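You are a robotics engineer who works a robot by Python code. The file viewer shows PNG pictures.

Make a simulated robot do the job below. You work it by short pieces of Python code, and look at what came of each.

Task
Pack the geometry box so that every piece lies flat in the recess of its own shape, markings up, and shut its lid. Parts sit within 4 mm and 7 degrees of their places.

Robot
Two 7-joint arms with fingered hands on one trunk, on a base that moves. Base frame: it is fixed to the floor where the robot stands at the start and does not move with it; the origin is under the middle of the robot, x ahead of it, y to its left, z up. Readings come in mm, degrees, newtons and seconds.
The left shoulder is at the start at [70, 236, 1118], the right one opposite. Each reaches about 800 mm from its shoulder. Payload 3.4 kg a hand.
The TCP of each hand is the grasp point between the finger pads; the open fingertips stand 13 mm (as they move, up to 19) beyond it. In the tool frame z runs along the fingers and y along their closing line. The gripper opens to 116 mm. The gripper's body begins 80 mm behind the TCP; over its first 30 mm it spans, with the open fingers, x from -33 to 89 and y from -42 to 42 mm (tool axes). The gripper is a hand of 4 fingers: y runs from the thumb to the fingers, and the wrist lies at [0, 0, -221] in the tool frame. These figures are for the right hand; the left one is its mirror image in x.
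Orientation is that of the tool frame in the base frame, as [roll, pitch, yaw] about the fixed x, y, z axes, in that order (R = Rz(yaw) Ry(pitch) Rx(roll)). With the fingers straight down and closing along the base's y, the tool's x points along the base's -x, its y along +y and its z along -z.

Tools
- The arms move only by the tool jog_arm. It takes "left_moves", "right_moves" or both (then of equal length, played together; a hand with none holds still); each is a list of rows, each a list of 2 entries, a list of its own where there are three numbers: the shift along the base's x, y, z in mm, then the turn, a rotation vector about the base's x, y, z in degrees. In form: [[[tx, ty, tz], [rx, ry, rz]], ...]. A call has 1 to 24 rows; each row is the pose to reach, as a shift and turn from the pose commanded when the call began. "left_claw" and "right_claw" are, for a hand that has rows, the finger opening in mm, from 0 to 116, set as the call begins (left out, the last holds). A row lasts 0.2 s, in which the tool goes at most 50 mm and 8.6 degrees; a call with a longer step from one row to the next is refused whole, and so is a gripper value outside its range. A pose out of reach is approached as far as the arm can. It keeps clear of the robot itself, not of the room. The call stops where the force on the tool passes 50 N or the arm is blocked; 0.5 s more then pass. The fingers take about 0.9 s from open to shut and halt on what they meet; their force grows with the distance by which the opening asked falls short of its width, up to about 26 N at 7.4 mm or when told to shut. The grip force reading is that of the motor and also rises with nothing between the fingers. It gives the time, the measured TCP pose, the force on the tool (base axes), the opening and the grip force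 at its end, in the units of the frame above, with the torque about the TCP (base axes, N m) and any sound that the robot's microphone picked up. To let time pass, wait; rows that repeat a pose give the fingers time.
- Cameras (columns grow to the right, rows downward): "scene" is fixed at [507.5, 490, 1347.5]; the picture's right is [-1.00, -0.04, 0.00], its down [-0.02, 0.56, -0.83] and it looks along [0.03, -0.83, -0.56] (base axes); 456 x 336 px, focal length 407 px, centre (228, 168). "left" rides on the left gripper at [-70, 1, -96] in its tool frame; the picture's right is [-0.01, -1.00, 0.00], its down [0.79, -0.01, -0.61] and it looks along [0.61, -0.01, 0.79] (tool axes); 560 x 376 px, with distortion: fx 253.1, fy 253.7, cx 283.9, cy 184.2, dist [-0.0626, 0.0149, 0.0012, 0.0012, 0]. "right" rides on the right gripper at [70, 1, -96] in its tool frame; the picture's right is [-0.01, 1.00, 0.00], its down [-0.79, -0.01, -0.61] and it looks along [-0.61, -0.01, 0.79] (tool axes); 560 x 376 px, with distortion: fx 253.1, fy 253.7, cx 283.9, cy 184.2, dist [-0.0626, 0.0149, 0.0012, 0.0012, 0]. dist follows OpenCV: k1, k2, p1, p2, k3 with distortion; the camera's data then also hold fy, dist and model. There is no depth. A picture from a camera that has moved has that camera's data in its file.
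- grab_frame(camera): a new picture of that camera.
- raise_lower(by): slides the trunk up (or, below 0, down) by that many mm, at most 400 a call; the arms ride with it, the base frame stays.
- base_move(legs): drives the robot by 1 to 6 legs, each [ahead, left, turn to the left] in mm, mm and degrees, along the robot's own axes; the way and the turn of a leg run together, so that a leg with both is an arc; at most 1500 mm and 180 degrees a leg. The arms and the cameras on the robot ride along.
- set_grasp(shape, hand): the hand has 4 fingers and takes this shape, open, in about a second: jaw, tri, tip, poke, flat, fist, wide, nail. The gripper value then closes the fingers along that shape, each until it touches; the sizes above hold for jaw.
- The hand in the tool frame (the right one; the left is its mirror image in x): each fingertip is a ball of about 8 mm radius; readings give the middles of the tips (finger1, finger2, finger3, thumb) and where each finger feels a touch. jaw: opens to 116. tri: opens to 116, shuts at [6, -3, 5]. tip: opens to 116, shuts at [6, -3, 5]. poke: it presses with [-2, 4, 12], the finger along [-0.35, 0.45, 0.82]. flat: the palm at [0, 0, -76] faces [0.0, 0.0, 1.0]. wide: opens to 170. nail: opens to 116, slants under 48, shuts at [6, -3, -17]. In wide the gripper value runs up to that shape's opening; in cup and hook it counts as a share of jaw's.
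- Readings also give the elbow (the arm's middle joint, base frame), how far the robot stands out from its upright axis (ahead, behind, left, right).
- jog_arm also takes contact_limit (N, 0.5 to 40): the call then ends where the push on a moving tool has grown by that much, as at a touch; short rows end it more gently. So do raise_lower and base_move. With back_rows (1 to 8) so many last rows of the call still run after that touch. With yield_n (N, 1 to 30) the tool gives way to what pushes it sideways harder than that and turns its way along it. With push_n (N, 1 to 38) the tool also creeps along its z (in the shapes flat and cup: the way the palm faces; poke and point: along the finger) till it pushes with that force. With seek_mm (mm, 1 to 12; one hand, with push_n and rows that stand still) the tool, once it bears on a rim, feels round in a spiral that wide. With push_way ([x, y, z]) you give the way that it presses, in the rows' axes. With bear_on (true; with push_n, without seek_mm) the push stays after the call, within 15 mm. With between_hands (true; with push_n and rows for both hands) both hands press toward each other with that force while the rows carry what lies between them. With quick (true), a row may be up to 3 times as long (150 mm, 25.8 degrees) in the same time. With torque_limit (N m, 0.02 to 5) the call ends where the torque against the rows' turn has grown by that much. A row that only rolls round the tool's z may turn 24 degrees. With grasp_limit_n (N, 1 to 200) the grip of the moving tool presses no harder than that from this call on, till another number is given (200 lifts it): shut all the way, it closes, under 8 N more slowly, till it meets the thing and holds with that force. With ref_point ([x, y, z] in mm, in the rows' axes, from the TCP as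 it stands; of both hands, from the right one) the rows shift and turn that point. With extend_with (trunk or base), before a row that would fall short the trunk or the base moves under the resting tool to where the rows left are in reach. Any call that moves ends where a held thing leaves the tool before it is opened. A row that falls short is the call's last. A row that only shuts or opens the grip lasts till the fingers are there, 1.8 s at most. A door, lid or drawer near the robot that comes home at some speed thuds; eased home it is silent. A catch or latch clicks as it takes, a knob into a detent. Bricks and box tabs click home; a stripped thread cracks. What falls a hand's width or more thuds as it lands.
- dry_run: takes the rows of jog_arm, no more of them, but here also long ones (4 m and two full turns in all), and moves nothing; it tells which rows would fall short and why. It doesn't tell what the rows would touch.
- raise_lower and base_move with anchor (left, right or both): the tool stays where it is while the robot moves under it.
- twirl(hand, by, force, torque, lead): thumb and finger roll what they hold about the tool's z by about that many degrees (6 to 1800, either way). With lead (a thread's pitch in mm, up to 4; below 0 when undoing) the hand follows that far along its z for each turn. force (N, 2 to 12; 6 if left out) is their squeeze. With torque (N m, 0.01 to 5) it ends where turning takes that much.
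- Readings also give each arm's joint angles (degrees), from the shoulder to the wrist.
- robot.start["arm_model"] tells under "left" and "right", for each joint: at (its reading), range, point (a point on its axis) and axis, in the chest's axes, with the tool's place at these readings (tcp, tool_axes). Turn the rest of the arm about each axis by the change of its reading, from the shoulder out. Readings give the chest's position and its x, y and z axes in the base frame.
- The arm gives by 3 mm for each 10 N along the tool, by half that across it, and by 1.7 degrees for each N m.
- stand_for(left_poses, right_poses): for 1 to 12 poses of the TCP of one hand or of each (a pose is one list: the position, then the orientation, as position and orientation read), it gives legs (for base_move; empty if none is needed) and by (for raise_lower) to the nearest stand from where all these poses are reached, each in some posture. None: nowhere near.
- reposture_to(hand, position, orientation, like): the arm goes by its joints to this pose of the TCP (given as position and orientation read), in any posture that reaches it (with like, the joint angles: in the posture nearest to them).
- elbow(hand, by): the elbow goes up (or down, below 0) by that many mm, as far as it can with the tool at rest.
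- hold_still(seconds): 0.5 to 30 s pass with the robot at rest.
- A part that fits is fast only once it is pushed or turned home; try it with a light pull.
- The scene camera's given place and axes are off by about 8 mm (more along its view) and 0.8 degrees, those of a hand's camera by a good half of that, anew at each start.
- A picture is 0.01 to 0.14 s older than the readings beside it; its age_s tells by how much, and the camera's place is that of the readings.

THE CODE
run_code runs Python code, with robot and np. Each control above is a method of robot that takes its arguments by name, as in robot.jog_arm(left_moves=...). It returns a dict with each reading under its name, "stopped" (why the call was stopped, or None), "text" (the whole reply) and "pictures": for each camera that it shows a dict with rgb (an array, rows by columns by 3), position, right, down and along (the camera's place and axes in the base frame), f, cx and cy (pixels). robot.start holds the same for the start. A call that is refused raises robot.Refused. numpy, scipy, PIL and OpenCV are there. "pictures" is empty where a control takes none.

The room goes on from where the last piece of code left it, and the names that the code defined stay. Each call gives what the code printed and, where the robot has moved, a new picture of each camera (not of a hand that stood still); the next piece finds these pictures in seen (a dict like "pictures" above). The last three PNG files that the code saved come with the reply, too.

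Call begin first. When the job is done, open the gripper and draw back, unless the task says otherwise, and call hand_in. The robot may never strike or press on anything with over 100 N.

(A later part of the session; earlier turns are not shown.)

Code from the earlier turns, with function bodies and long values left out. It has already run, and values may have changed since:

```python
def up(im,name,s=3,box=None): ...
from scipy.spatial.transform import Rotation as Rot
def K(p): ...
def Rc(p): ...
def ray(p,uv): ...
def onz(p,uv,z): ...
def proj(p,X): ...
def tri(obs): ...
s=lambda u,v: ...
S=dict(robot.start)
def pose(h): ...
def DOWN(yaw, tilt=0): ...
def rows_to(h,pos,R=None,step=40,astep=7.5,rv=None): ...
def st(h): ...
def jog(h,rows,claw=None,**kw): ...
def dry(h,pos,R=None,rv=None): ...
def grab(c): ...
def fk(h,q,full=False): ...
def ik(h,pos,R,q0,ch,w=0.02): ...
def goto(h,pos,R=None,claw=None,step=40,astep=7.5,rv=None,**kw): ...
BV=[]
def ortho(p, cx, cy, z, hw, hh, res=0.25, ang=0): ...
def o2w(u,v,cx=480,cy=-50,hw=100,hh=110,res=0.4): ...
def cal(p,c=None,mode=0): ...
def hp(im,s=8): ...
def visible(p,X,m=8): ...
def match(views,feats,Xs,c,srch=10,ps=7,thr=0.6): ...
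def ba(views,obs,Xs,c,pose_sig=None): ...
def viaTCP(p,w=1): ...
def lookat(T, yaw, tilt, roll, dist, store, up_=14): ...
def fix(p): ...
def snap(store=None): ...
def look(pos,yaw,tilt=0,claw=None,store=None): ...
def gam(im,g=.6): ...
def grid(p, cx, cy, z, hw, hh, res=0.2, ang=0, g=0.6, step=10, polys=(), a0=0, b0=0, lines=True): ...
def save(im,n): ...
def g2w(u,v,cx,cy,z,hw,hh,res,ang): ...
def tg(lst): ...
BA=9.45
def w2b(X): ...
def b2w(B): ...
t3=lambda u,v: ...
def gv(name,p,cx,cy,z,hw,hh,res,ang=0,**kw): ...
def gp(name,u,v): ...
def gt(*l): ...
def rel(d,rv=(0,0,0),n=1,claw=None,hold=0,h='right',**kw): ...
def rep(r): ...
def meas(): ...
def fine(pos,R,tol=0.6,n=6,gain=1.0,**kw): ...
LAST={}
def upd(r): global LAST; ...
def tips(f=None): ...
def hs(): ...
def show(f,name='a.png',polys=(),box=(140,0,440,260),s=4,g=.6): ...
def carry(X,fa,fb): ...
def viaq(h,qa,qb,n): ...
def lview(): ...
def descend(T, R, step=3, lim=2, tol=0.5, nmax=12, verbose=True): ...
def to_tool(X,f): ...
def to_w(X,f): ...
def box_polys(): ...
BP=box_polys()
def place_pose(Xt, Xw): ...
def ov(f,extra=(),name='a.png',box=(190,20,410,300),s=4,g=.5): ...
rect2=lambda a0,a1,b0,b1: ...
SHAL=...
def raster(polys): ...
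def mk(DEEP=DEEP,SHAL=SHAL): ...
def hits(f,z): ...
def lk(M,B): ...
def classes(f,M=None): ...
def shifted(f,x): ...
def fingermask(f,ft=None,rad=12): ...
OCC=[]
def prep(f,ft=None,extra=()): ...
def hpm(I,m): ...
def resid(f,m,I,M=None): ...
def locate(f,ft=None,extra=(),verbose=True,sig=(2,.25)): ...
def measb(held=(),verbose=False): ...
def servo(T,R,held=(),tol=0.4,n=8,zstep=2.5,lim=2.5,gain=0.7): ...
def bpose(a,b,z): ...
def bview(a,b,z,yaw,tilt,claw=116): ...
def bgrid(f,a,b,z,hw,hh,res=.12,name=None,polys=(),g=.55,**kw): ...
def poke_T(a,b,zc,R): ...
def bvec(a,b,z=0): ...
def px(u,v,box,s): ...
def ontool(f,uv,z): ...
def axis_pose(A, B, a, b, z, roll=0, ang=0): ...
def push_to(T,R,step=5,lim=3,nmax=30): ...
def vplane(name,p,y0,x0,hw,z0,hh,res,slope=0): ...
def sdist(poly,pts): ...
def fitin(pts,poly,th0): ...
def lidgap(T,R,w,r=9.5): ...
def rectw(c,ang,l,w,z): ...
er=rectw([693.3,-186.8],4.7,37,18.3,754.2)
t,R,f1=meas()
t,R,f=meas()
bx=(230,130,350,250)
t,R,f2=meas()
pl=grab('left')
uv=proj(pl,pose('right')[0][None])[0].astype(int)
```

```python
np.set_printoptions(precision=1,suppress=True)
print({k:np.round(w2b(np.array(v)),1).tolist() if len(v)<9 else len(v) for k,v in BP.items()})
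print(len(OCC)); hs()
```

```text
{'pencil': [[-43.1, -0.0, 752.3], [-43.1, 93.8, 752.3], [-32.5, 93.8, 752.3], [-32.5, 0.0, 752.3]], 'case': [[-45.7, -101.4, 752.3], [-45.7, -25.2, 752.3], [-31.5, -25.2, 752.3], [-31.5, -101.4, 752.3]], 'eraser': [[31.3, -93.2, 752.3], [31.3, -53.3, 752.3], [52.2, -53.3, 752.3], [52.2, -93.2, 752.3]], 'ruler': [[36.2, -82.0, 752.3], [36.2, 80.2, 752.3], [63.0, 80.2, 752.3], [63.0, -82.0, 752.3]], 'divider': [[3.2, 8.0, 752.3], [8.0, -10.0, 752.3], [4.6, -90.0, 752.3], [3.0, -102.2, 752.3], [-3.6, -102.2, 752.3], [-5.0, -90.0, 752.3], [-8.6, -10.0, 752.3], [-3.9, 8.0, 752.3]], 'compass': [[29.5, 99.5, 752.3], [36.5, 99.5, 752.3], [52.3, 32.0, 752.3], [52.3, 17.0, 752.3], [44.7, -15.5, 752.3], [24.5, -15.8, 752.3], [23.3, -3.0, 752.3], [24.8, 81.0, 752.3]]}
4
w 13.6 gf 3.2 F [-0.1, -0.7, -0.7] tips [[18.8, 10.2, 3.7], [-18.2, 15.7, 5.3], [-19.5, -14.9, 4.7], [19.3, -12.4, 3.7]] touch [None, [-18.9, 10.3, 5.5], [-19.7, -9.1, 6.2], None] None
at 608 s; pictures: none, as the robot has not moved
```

```python
ET=np.array([[-1.6,9.5,7.0],[-38.6,9.5,6],[-38.6,-8.8,6],[-1.6,-8.8,7.0]])
EC=ET.mean(0)+[0,0,8]   # bottom centre
Re=Rot.from_rotvec(bvec(0,1)*-7,degrees=True)*DOWN(90+BA,0)
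Te=bpose(41.75,-73.25,757.5)-Re.apply(EC)
print(w2b(Te),lidgap(Te,Re,24),lidgap(Te,Re,14), w2b(Te+Re.apply(np.array(S['right_fingertips']))))
goto('right',np.array([560,-330,850]),Re,step=25,astep=5)
goto('right',Te+bvec(-8,0,45),Re,step=20)
hs()
f=measb([ET]);print(w2b(f['T']))
ov(f,[(to_w(ET,f),'red')],box=(160,60,420,300));
```

```text
[ 39.6 -53.2 771.8] 5.419040353910285 7.255265133259119 [[ 50.2 -34.4 769.4]
 [ 55.9 -71.4 768.5]
 [ 25.4 -72.7 765.4]
 [ 27.8 -33.9 766.7]]
w 13.7 gf 3.1 F [0.0, 0.3, 1.2] tips [[18.8, 10.2, 3.7], [-19.2, 15.5, 4.3], [-19.5, -14.9, 4.7], [19.3, -12.4, 3.7]] touch [None, [-19.7, 9.8, 6.5], [-19.0, -9.6, 7.0], None] None
[ 32.2 -49.4 817.3]
at 614 s; pictures: scene, right, a.png
```

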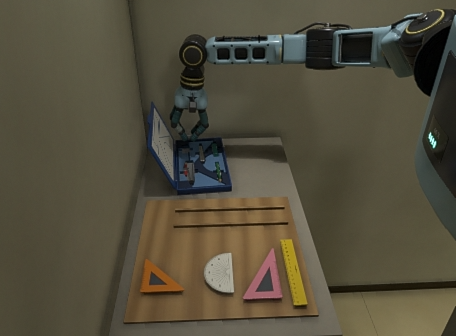

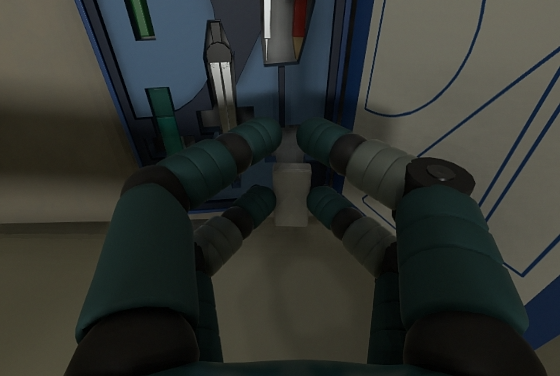

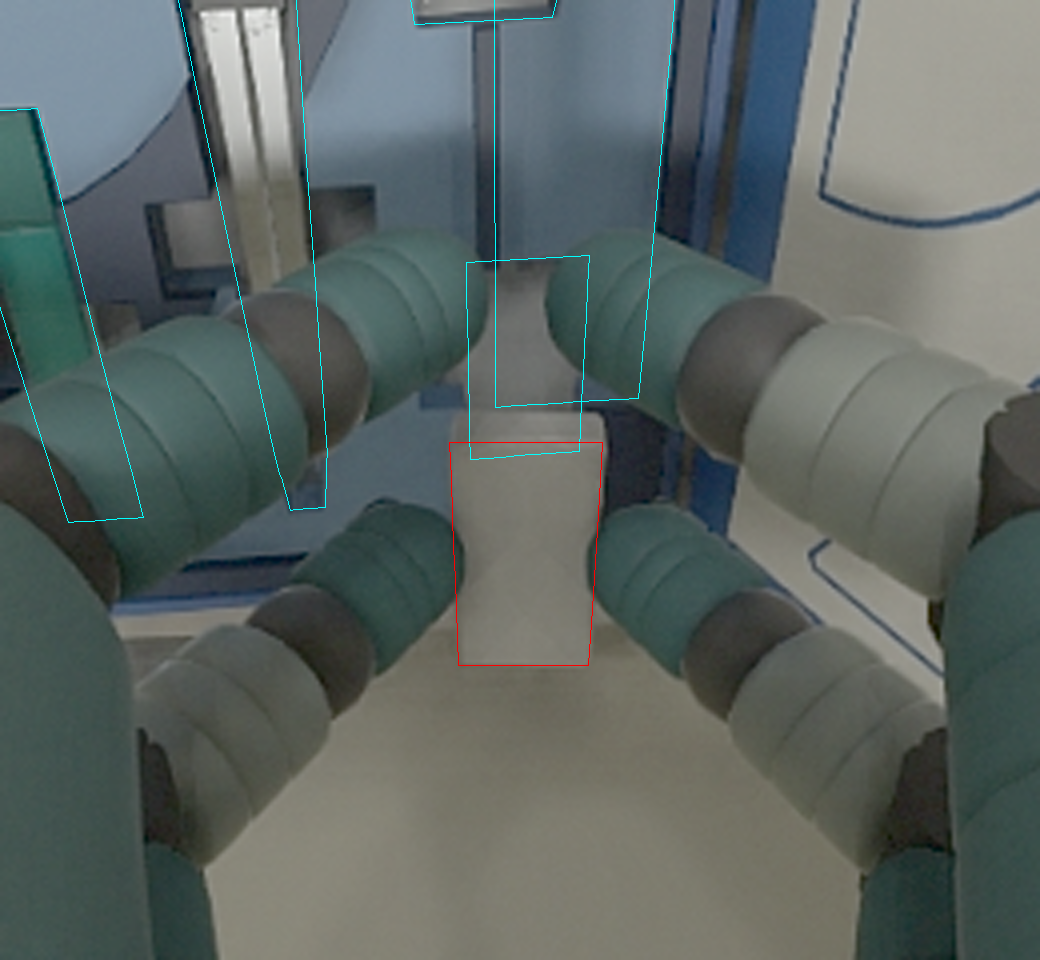

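```python
rel(Te+[0,0,14]-f['T'],n=4,hold=1)
f=servo(Te+[0,0,10],Re,[ET])
f=servo(Te,Re,[ET],zstep=3.5)
hs()
print(w2b(to_w(ET+[0,0,8],f)))
ov(f,[(to_w(ET,f),'red')],box=(220,110,360,250),s=7);
```

```text
err [ 1.  -1.4  2.6] [0.2 0.1 0.3]
  err [-0.2 -0.4  1.5] [0.3 0.1 0.3]
  err [-0.2  0.4  0.5] [-0.3  0.2 -0.3]
  err [-0.2  0.4 10.5] [-0.3  0.2 -0.3]
  err [-1.3  0.   7.1] [-0.2 -0.2 -0.2]
  err [-0.4 -0.7  3. ] [-0.1 -0.2  0.3]
  err [-0.3  1.   1.4] [ 0.2 -0.  -0.2]
  err [-0.2  0.4  0.2] [ 0.2  0.  -0.1]
w 13.7 gf 3.0 F [0.0, -0.4, -0.5] tips [[18.8, 10.2, 3.7], [-19.2, 15.5, 4.3], [-19.5, -14.9, 4.7], [19.3, -12.4, 3.7]] touch [None, [-19.5, 10.5, 6.3], [-19.2, -10.3, 7.3], None] None
[[ 50.8 -54.3 758.3]
 [ 50.6 -91.3 759.1]
 [ 32.5 -91.3 756.9]
 [ 32.6 -54.3 756. ]]
at 620 s; pictures: scene, right, a.png
```

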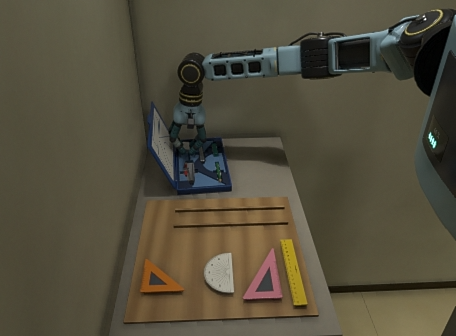

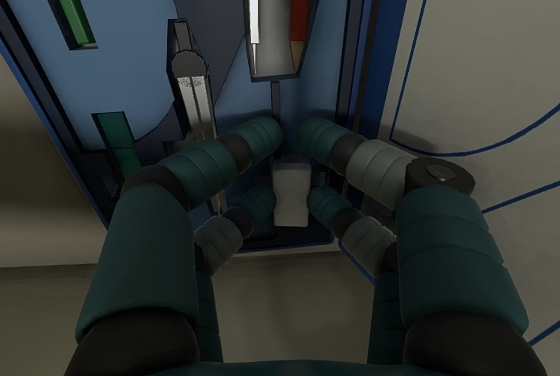

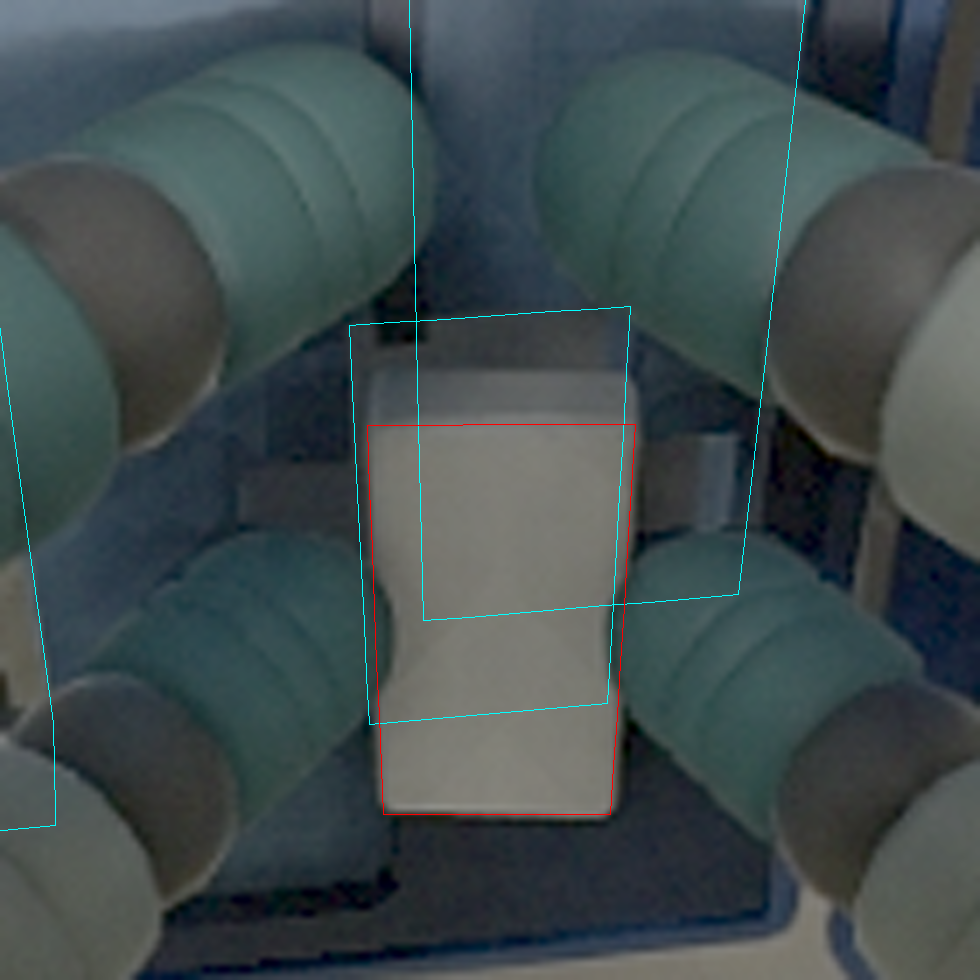

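```python
f=servo(Te+[0,0,-3],Re,[ET],zstep=2,lim=1.5,n=4)
hs()
print(w2b(to_w(ET+[0,0,8],f)))
rel([0,0,0],n=3,claw=24);hs()
rel(bvec(-3,0,35),n=4)
f=bview(10,-40,820,90+BA,0,claw=50)
ov(f,box=(200,60,400,260),s=5);
```

```text
err [-0.2  0.4  3.2] [ 0.2  0.  -0.1]
  err [-0.1  0.1  1.3] [-0.2  0.  -0.1]
  err [-0.1 -0.2  0. ] [-0.3  0.  -0. ]
w 13.7 gf 3.0 F [-0.1, -0.7, 0.0] tips [[18.8, 10.2, 3.7], [-19.2, 15.5, 4.3], [-19.5, -14.9, 4.7], [19.3, -12.4, 3.7]] touch [None, [-18.8, 10.1, 5.9], [-18.7, -9.0, 7.4], None] None
[[ 50.7 -55.  755.2]
 [ 50.6 -92.  756.3]
 [ 32.4 -92.  754.1]
 [ 32.6 -55.  752.9]]
w 24.3 gf 0.1 F [0.9, 0.4, 1.1] tips [[19.2, 20.5, 5.3], [-18.4, 19.9, 3.9], [-18.6, -19.9, 5.1], [19.3, -19.6, 3.7]] touch [None, None, [-15.0, -21.0, 13.9], [18.3, -20.5, 14.0]] None
at 625 s; pictures: scene, right, left, a.png
```

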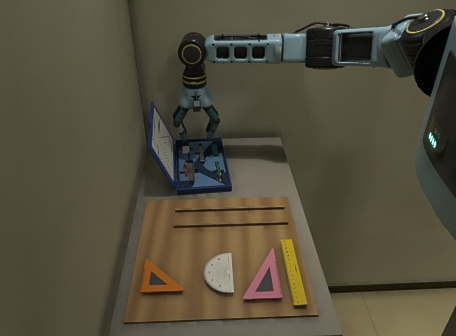

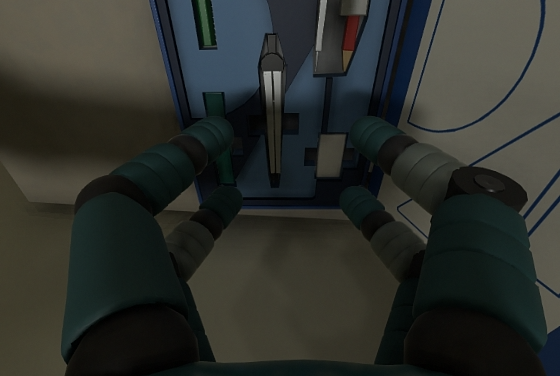

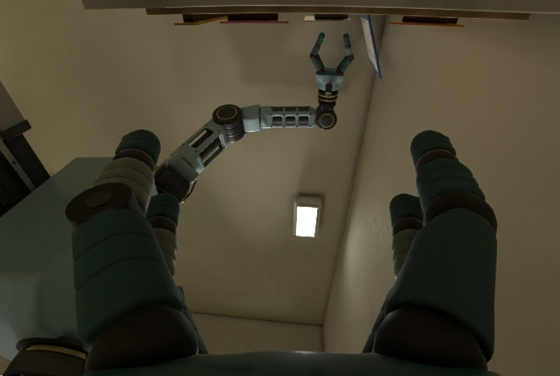

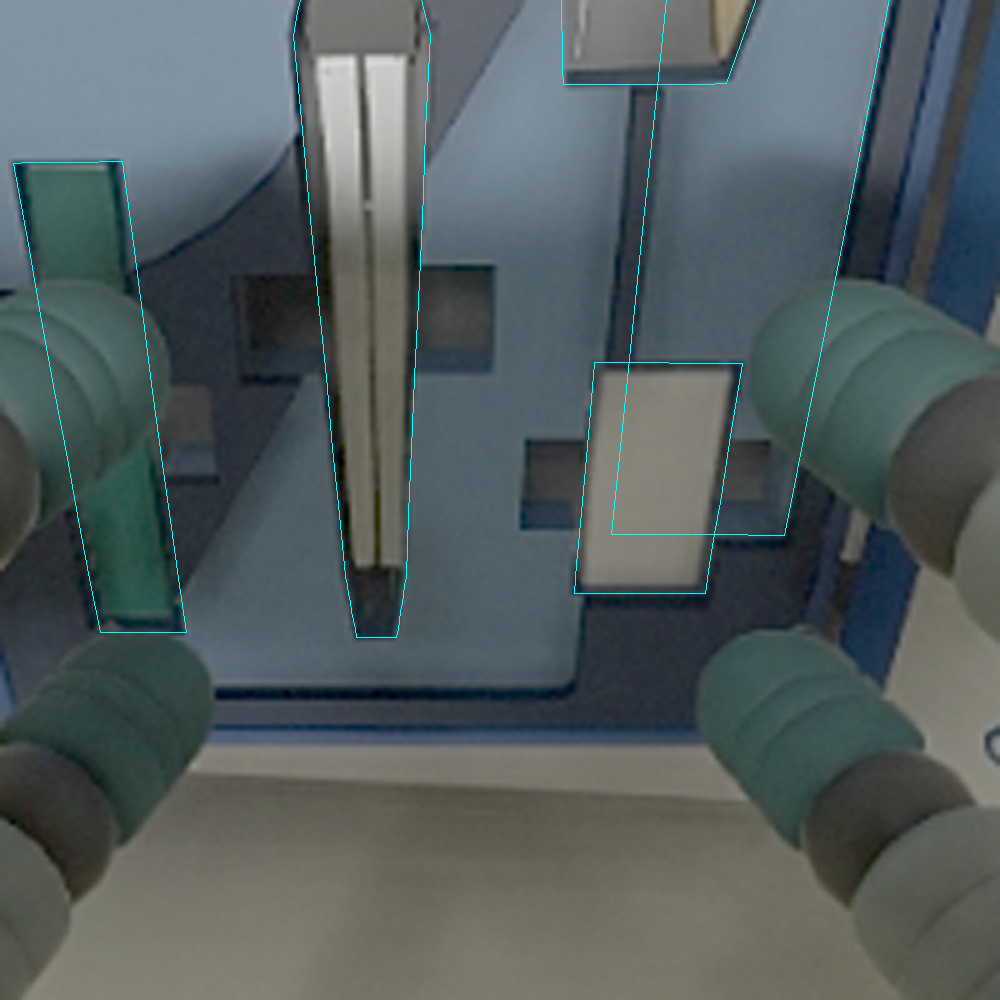

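```python
fa=f
OCC.append(np.array(BP['eraser']))
goto('right',bpose(0,-40,835),DOWN(189.5,-8),claw=50)
fb=bview(20,-45,815,189.5,-8)
i1=bgrid(fa,41.75,-73,751.7,30,22,res=.1,polys=[(BP['eraser'],'cyan')])
i2=bgrid(fb,41.75,-73,751.7,30,22,res=.1,polys=[(BP['eraser'],'cyan')])
save(np.hstack([i1,i2]),'a.png')
print(type(SHAL),[np.array(x).shape for x in (SHAL.values() if isinstance(SHAL,dict) else SHAL)])
for x in (SHAL.values() if isinstance(SHAL,dict) else SHAL):
    if len(x)<10: print(np.array(x))
print(len(BV))
```

```text
<class 'dict'> [(4, 2), (6, 2), (6, 2), (42, 2)]
[[ 36.2 -82. ]
 [ 36.2  80.2]
 [ 63.   80.2]
 [ 63.  -82. ]]
[[ 32.7 108.5]
 [ 30.5 110.6]
 [-48.3 110.6]
 [-49.6 107. ]
 [ 29.   28.3]
 [ 32.7  29.5]]
[[  32.7 -110.4]
 [  30.7 -112.4]
 [ -38.  -112.4]
 [ -40.  -109.5]
 [  29.    10. ]
 [  32.7    9. ]]
17
at 628 s; pictures: scene, right, left, a.png
```

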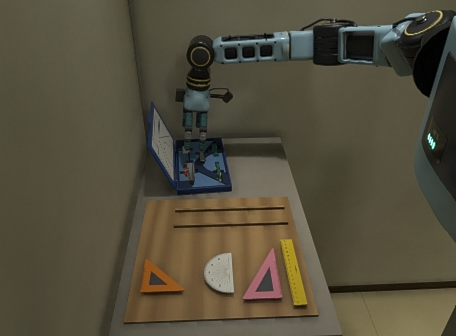

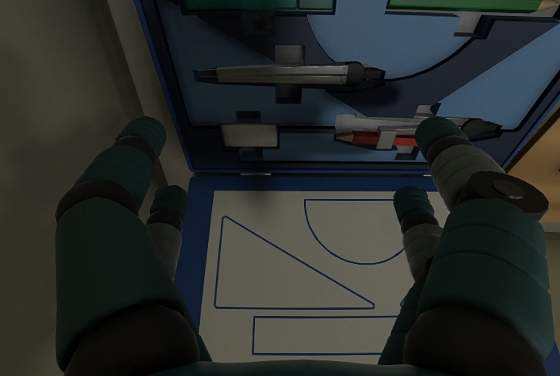

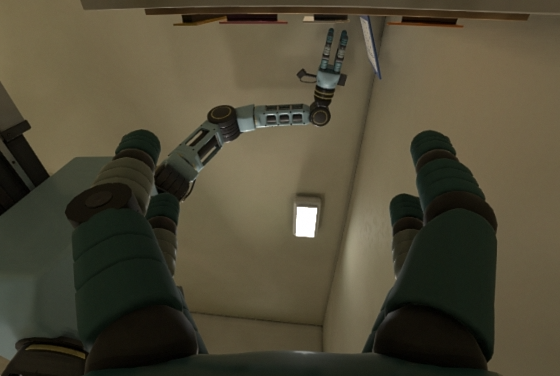

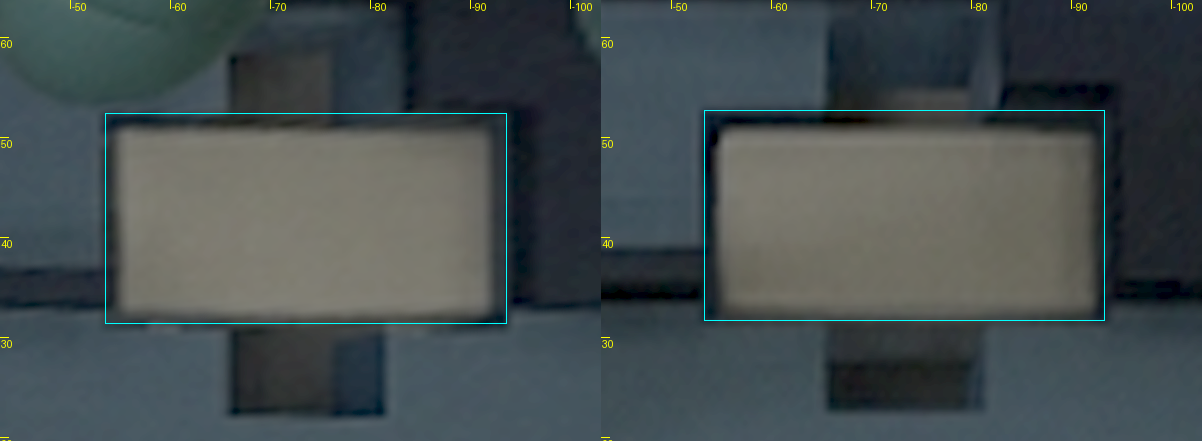

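```python
FV={}
goto('right',bpose(-20,-20,860),DOWN(150,0),claw=116)
def lk(name,pos,yaw,tilt):
    goto('right',np.array(pos,float),DOWN(yaw,tilt),116);upd(robot.hold_still(seconds=0.5));t,R,f=meas();FV[name]=f;print(name,t,S['right_joint angles']);return f
f=lk('r1',(470,-45,835),184.5,-12)
f=lk('p1',(590,-45,820),184.5,-12)
save(np.vstack([gam(FV['r1']['rgb'],.7),gam(FV['p1']['rgb'],.7)]),'a.png')
save(grid(FV['r1'],450,-50,755.9,100,70,res=.2,a0=450,b0=-50,lines=False,g=.8),'b.png')
save(grid(FV['p1'],555,-40,755.9,70,45,res=.14,a0=555,b0=-40,lines=False,g=.8),'c.png')
```

```text
r1 [469.7 -45.1 831.8] [52.3, 36.7, -73.9, 131.1, 49.9, -101.1, -10.4]
p1 [590.4 -47.6 819.8] [57.5, 31.0, -70.5, 105.5, 53.0, -92.6, -27.5]
at 636 s; pictures: scene, right, a.png, b.png, c.png
```

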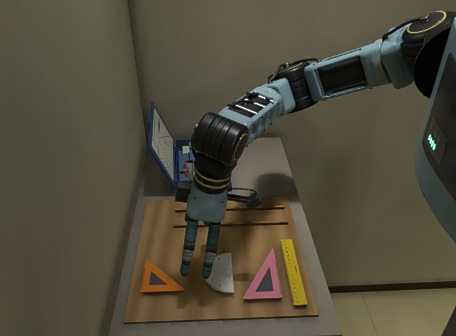

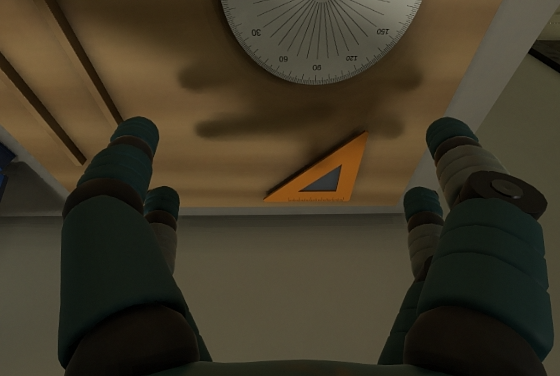

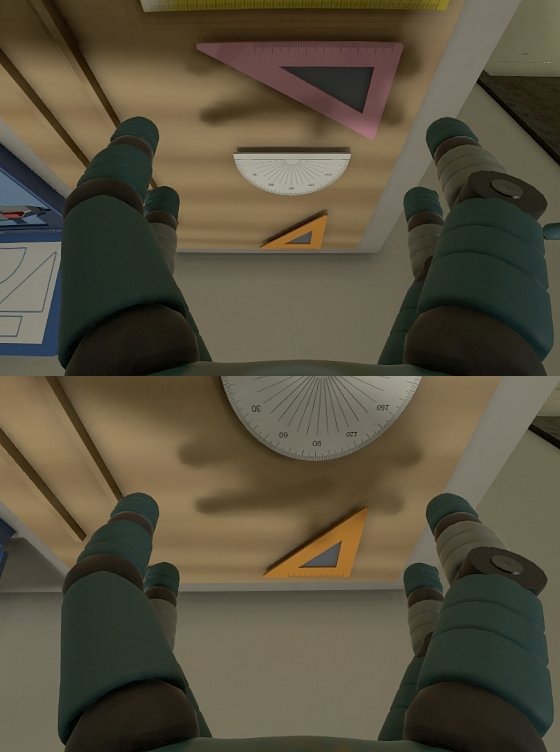

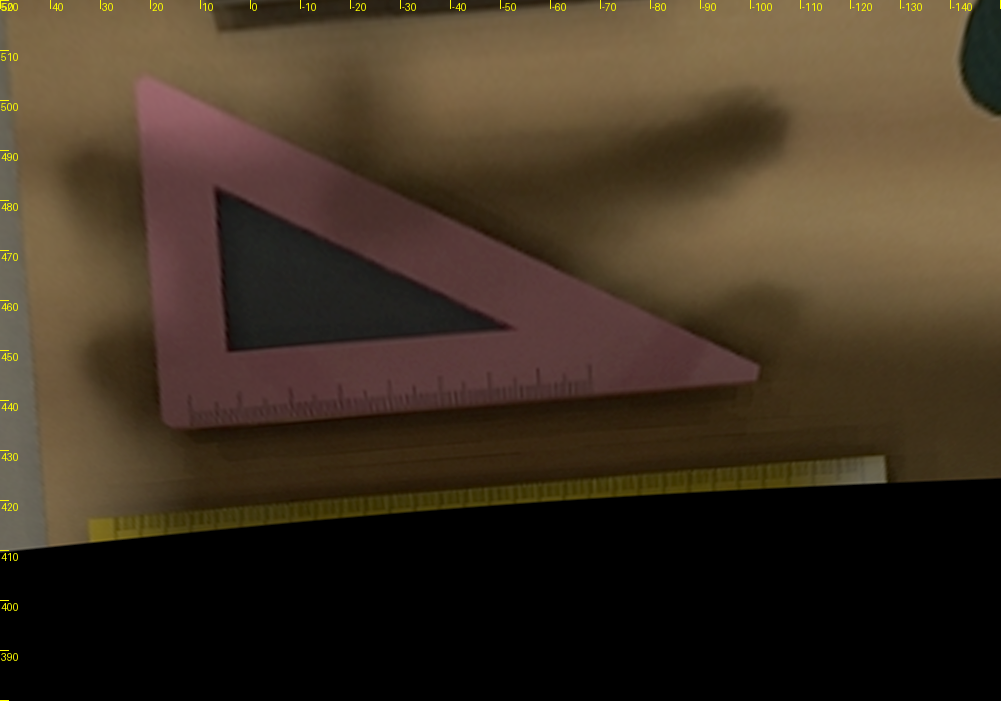

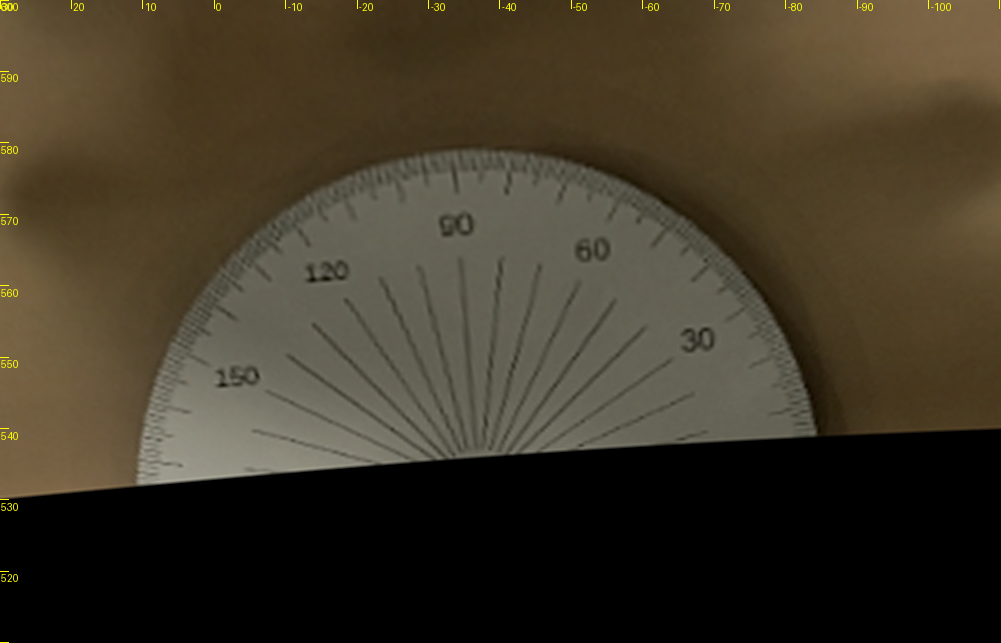

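```python
f=lk('p2',(568,-38,815),184.5,-12)
f=lk('o1',(690,-20,815),184.5,-12)
f=lk('r2',(440,-50,825),184.5,-8)
save(grid(FV['p2'],553,-37,755.9,55,35,res=.1,ang=4.5,lines=False,g=.8),'a.png')
save(grid(FV['o1'],668,-20,755.9,55,50,res=.1,ang=4.5,lines=False,g=.8),'b.png')
save(grid(FV['r2'],445,-46,755.9,90,65,res=.125,ang=4.5,lines=False,g=.8),'c.png')
```

```text
p2 [567.2 -38.4 815.2] [56.2, 30.7, -71.8, 109.4, 51.4, -94.2, -24.0]
o1 [691.1 -17.  817.5] [64.6, 14.6, -69.5, 72.7, 53.7, -86.5, -42.3]
r2 [440.9 -50.1 825. ] [49.1, 37.8, -73.3, 133.9, 51.6, -102.5, -8.6]
at 641 s; pictures: scene, right, left, a.png, b.png, c.png
```

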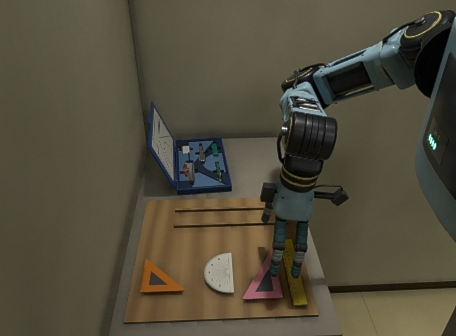

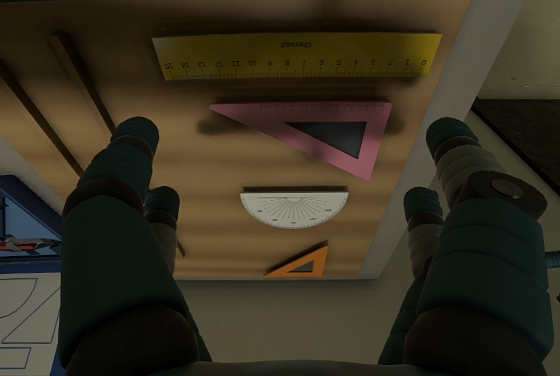

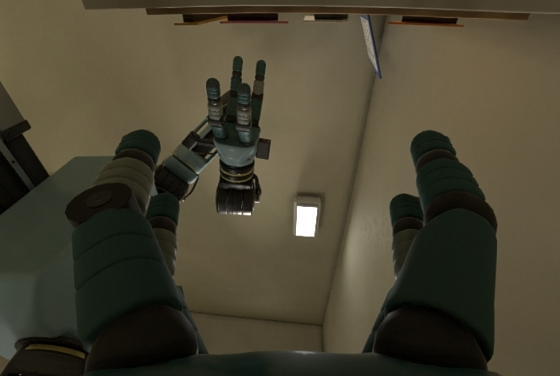

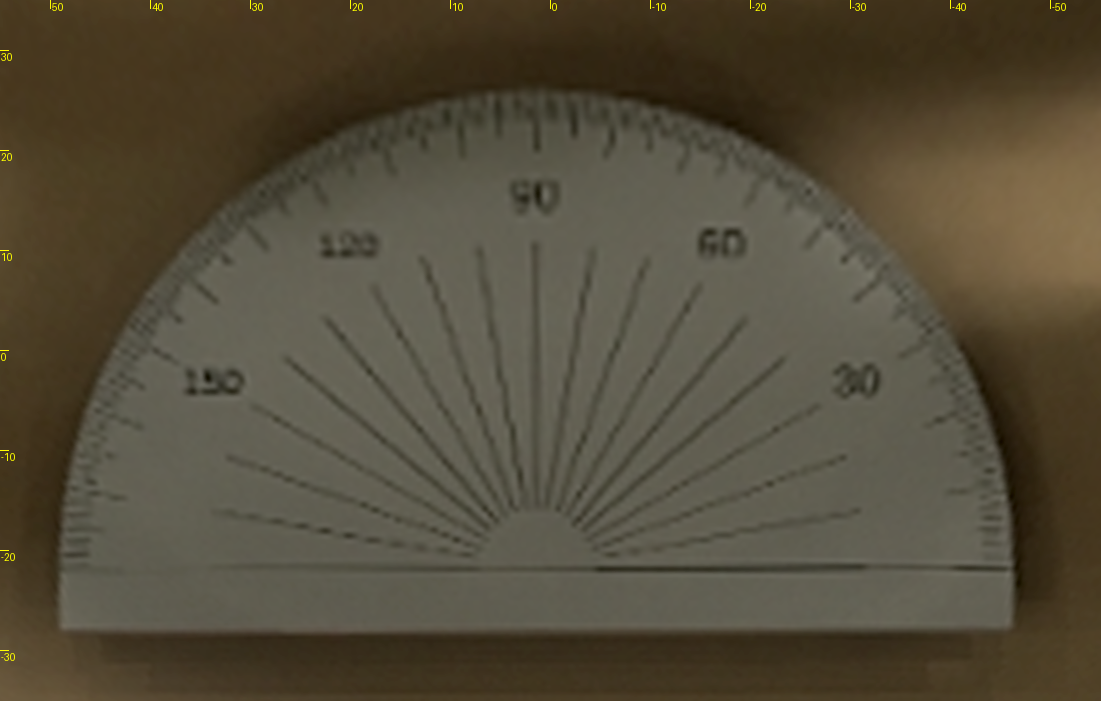

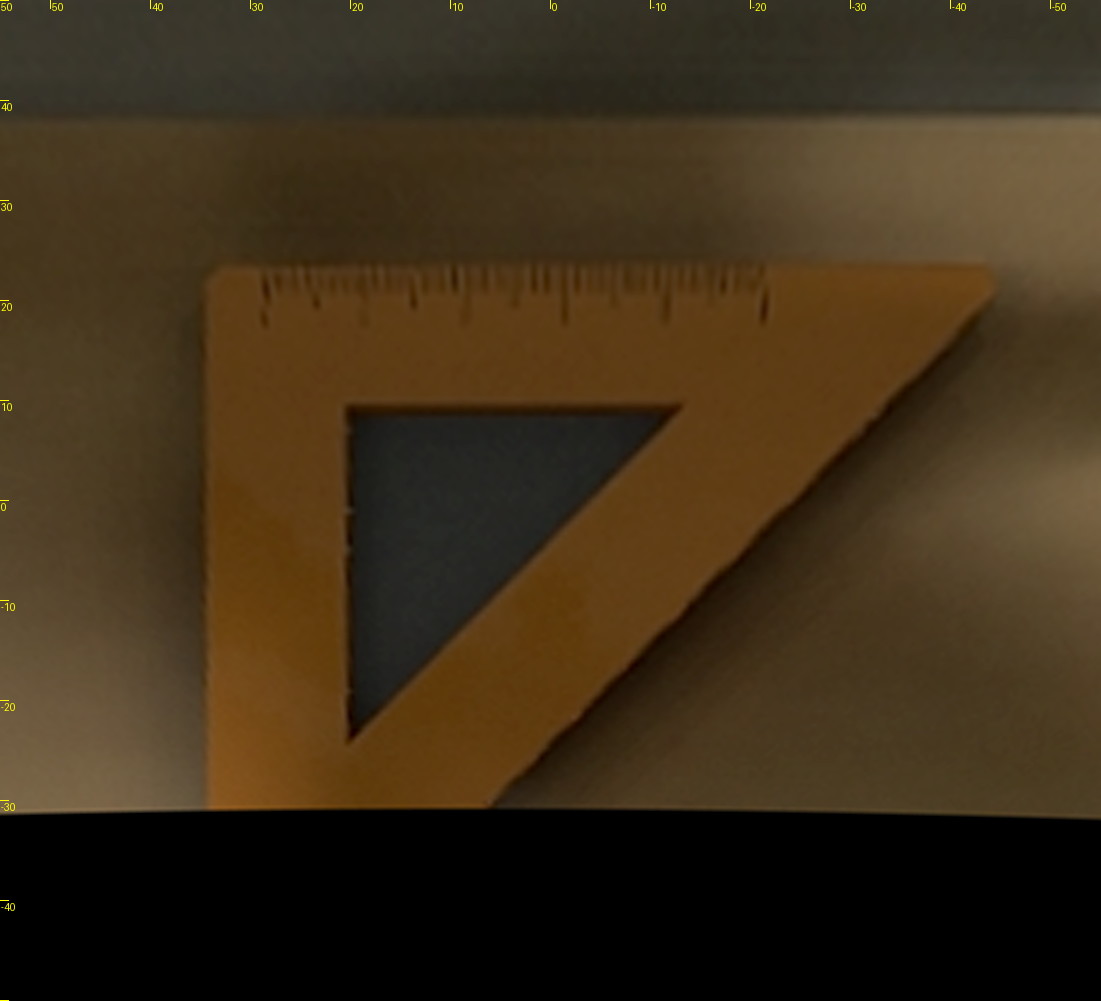

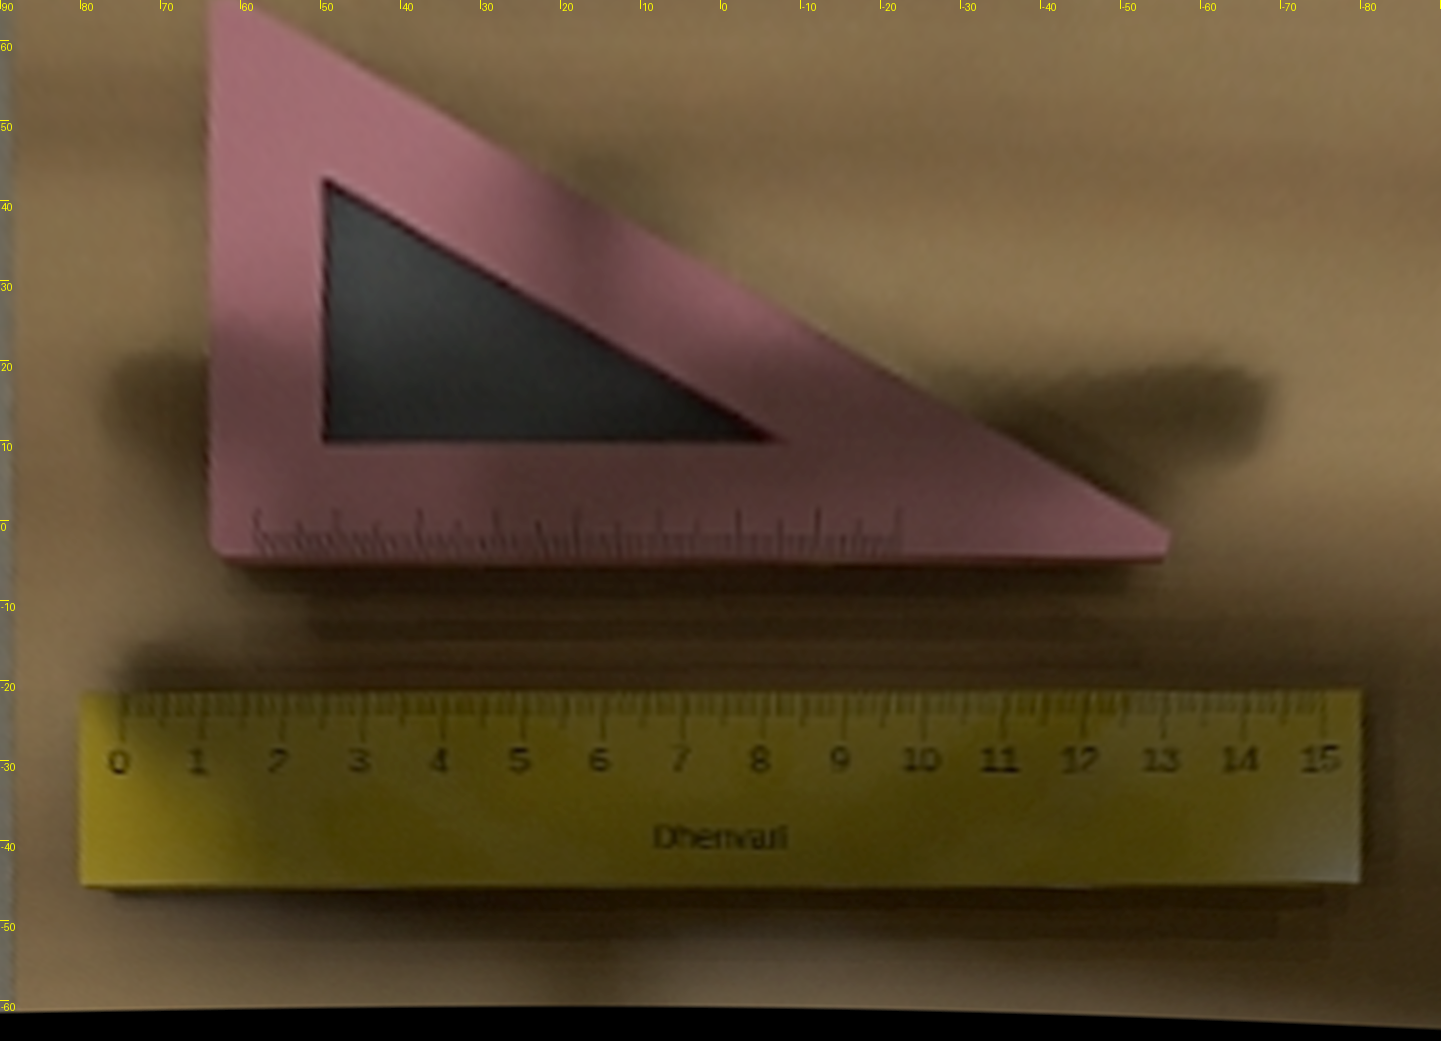

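```python
def loc(c,ang,P,z):
    a=np.radians(ang);P=np.array(P,float);return np.c_[c[0]+P[:,0]*np.cos(a)-P[:,1]*np.sin(a),c[1]+P[:,0]*np.sin(a)+P[:,1]*np.cos(a),np.full(len(P),z)]
th=np.radians(np.linspace(-90,90,25))
PR=np.vstack([[-6.1,-47.8],np.c_[47.8*np.cos(th),47.8*np.sin(th)],[-6.1,47.8]])
OR=np.array([[0,-1.5],[-1.5,0],[-78.3,0],[-79.3,-2.5],[-2.5,-79.3],[0,-78.3]]);ORh=np.array([[-14.1,-14.1],[-47.8,-14.1],[-14.1,-47.8]])
PKK=np.array([[0,1.5],[-1.5,0],[-69.5,0],[-70.7,2.6],[-3,119.9],[0,119.3]]);PKh=np.array([[-14.2,14.2],[-47.5,14.2],[-14.2,71.9]])
RU=np.array([[12.1,80.1],[12.1,-80.1],[-12.1,-80.1],[-12.1,80.1]])
W={}
W['pr']=loc((553,-37),4.5,PR+[-21.9,1.3],755.9)
W['or']=loc((668,-20),4.5,OR+[23.6,34.4],755.9);W['orh']=loc((668,-20),4.5,ORh+[23.6,34.4],755.9)
W['pk']=loc((445,-46),4.5,-PKK+[-4.5,63.9],755.9);W['pkh']=loc((445,-46),4.5,-PKh+[-4.5,63.9],755.9)
W['ru']=loc((445,-46),4.5,RU+[-33.4,-0.1],755.9)
Tp=loc((553,-37),4.5,[[-2.75,1.3]],760.5)[0];Rp=DOWN(94.5)
goto('right',Tp+[0,0,50],Rp,claw=58)
goto('right',Tp+[0,0,16],Rp,step=15)
f=fine(Tp+[0,0,14],Rp,gain=.8)
hs()
show(f,'a.png',[(v,'cyan') for v in W.values()],box=(150,20,430,260),s=4);
```

```text
fine 1 err [-0.2  0.  -0.2] [0.  0.1 0. ] F [-0.3, 0.9, -0.3] 
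w 58.0 gf 0.0 F [-0.3, 0.9, -0.3] tips [[19.0, 36.5, 4.6], [-18.9, 36.8, 5.3], [-19.1, -36.4, 5.0], [18.7, -36.7, 4.7]] touch None None
at 647 s; pictures: scene, right, left, a.png
```

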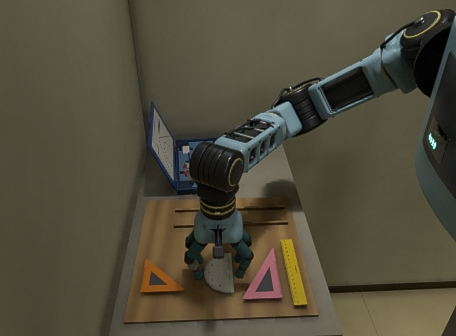

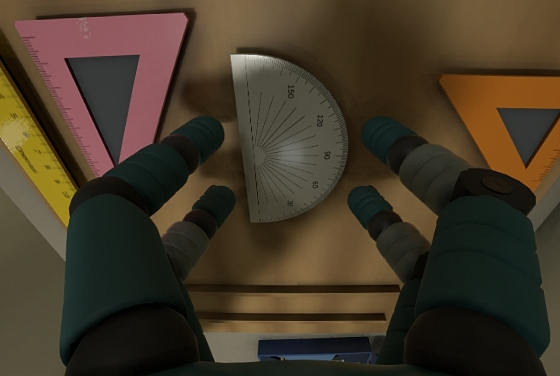

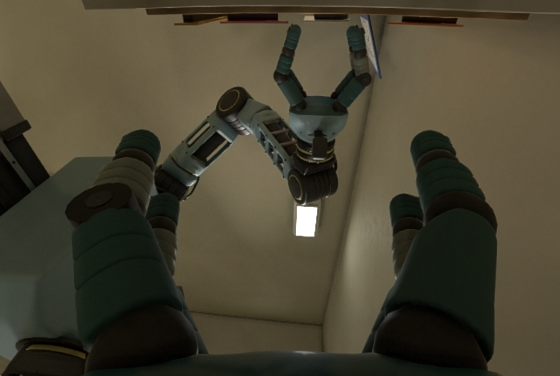

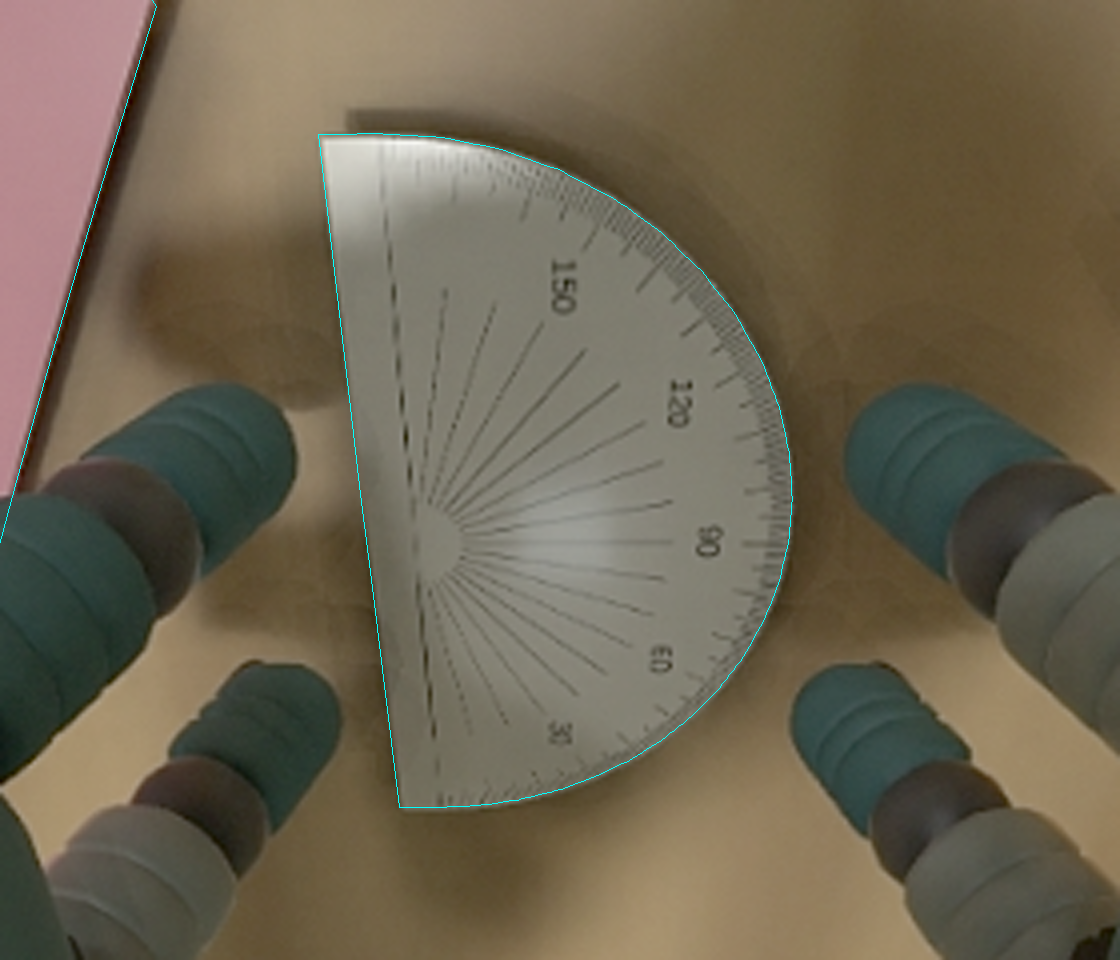

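```python
f=descend(Tp+[0,0,3],Rp,step=4)
f=descend(Tp+[0,0,-0.5],Rp,step=1.5,lim=1.5)
hs();print(tips(f))
show(f,'a.png',[(W['pr'],'cyan')],box=(150,20,430,260),s=4);
```

```text
descend 4 err [ 0.4  0.6 -0.3] None [-0.2, 0.4, -0.7] None
descend 3 err [-0.7  1.1 -0.4] None [0.2, 1.1, 0.5] None
w 58.0 gf 0.1 F [0.2, 1.1, 0.5] tips [[19.0, 36.5, 4.6], [-18.9, 36.8, 5.3], [-19.1, -36.4, 5.0], [18.7, -36.7, 4.7]] touch None None
[[584.3 -13.  755.1]
 [587.6 -50.8 754.4]
 [514.6 -56.8 754.6]
 [511.4 -19.1 754.8]]
at 652 s; pictures: scene, right, a.png
```

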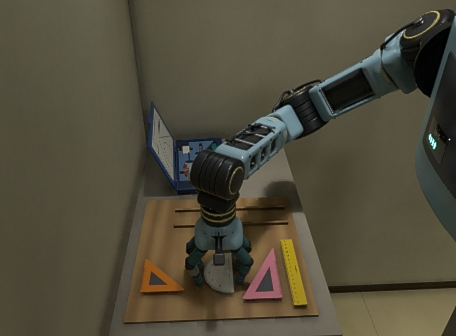

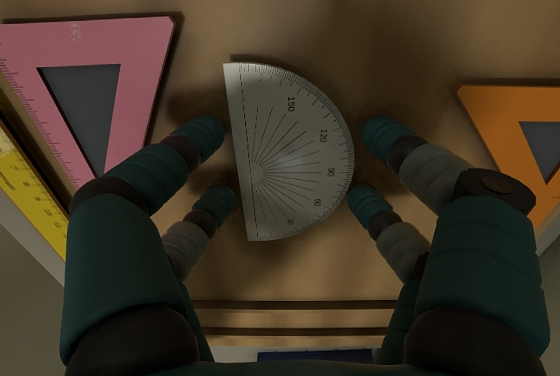

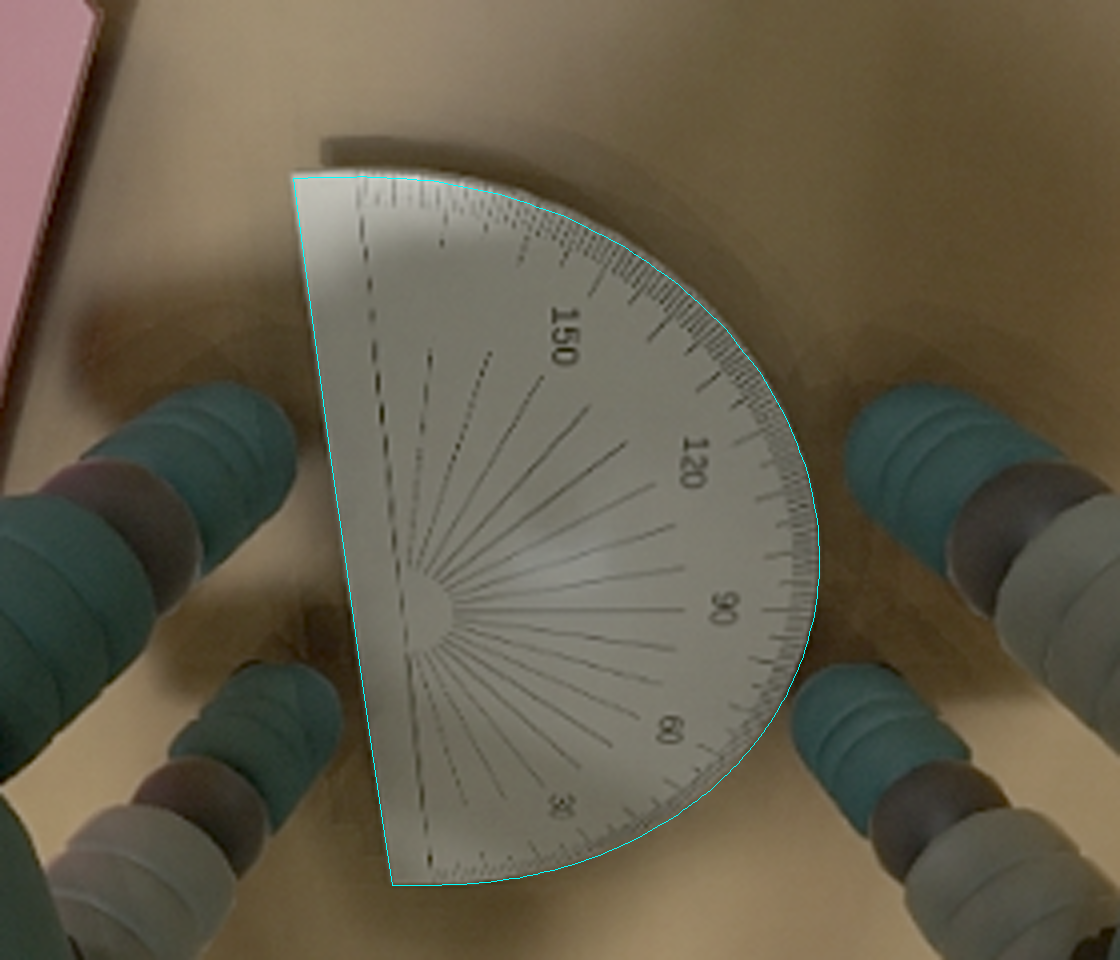

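```python
f=fine(Tp+[0,0,-0.4],Rp,gain=.8,tol=.5,contact_limit=2)
print(tips(f))
rel([0,0,0],n=5,claw=42,grasp_limit_n=4);hs()
t,R,f0=meas()
rel([0,0,8],n=4,hold=1);hs()
t,R,f1=meas()
PRt=to_tool(W['pr'],f0)
show(f1,'a.png',[(to_w(PRt,f1),'red')],box=(150,20,430,260),s=4);
show(f0,'b.png',[(to_w(PRt,f0),'red')],box=(150,20,430,260),s=4);
```

```text
fine 6 err [-0.5  0.6 -1. ] [0.1 0.1 0. ] F [-0.5, -0.1, 0.4] 
[[585.2 -13.  754.2]
 [587.8 -51.3 753.8]
 [514.  -57.2 754. ]
 [511.6 -19.6 754.5]]
w 46.6 gf 4.1 F [0.7, -0.4, 0.3] tips [[19.7, 32.1, 5.4], [-19.5, 31.9, 5.1], [-19.3, -31.8, 5.0], [18.9, -31.1, 4.1]] touch [[16.4, 26.0, 4.8], [-17.5, 26.2, 4.1], [-19.8, -25.1, 5.0], [18.9, -25.3, 4.7]] None
w 46.6 gf 4.3 F [0.2, -1.0, -0.1] tips [[19.7, 32.1, 5.4], [-19.5, 31.9, 5.1], [-19.3, -31.8, 5.0], [18.9, -31.1, 4.1]] touch [[15.8, 26.6, 4.8], [-16.1, 26.0, 5.6], [-19.0, -25.0, 5.1], [18.6, -25.2, 5.5]] None
at 659 s; pictures: scene, right, a.png, b.png
```

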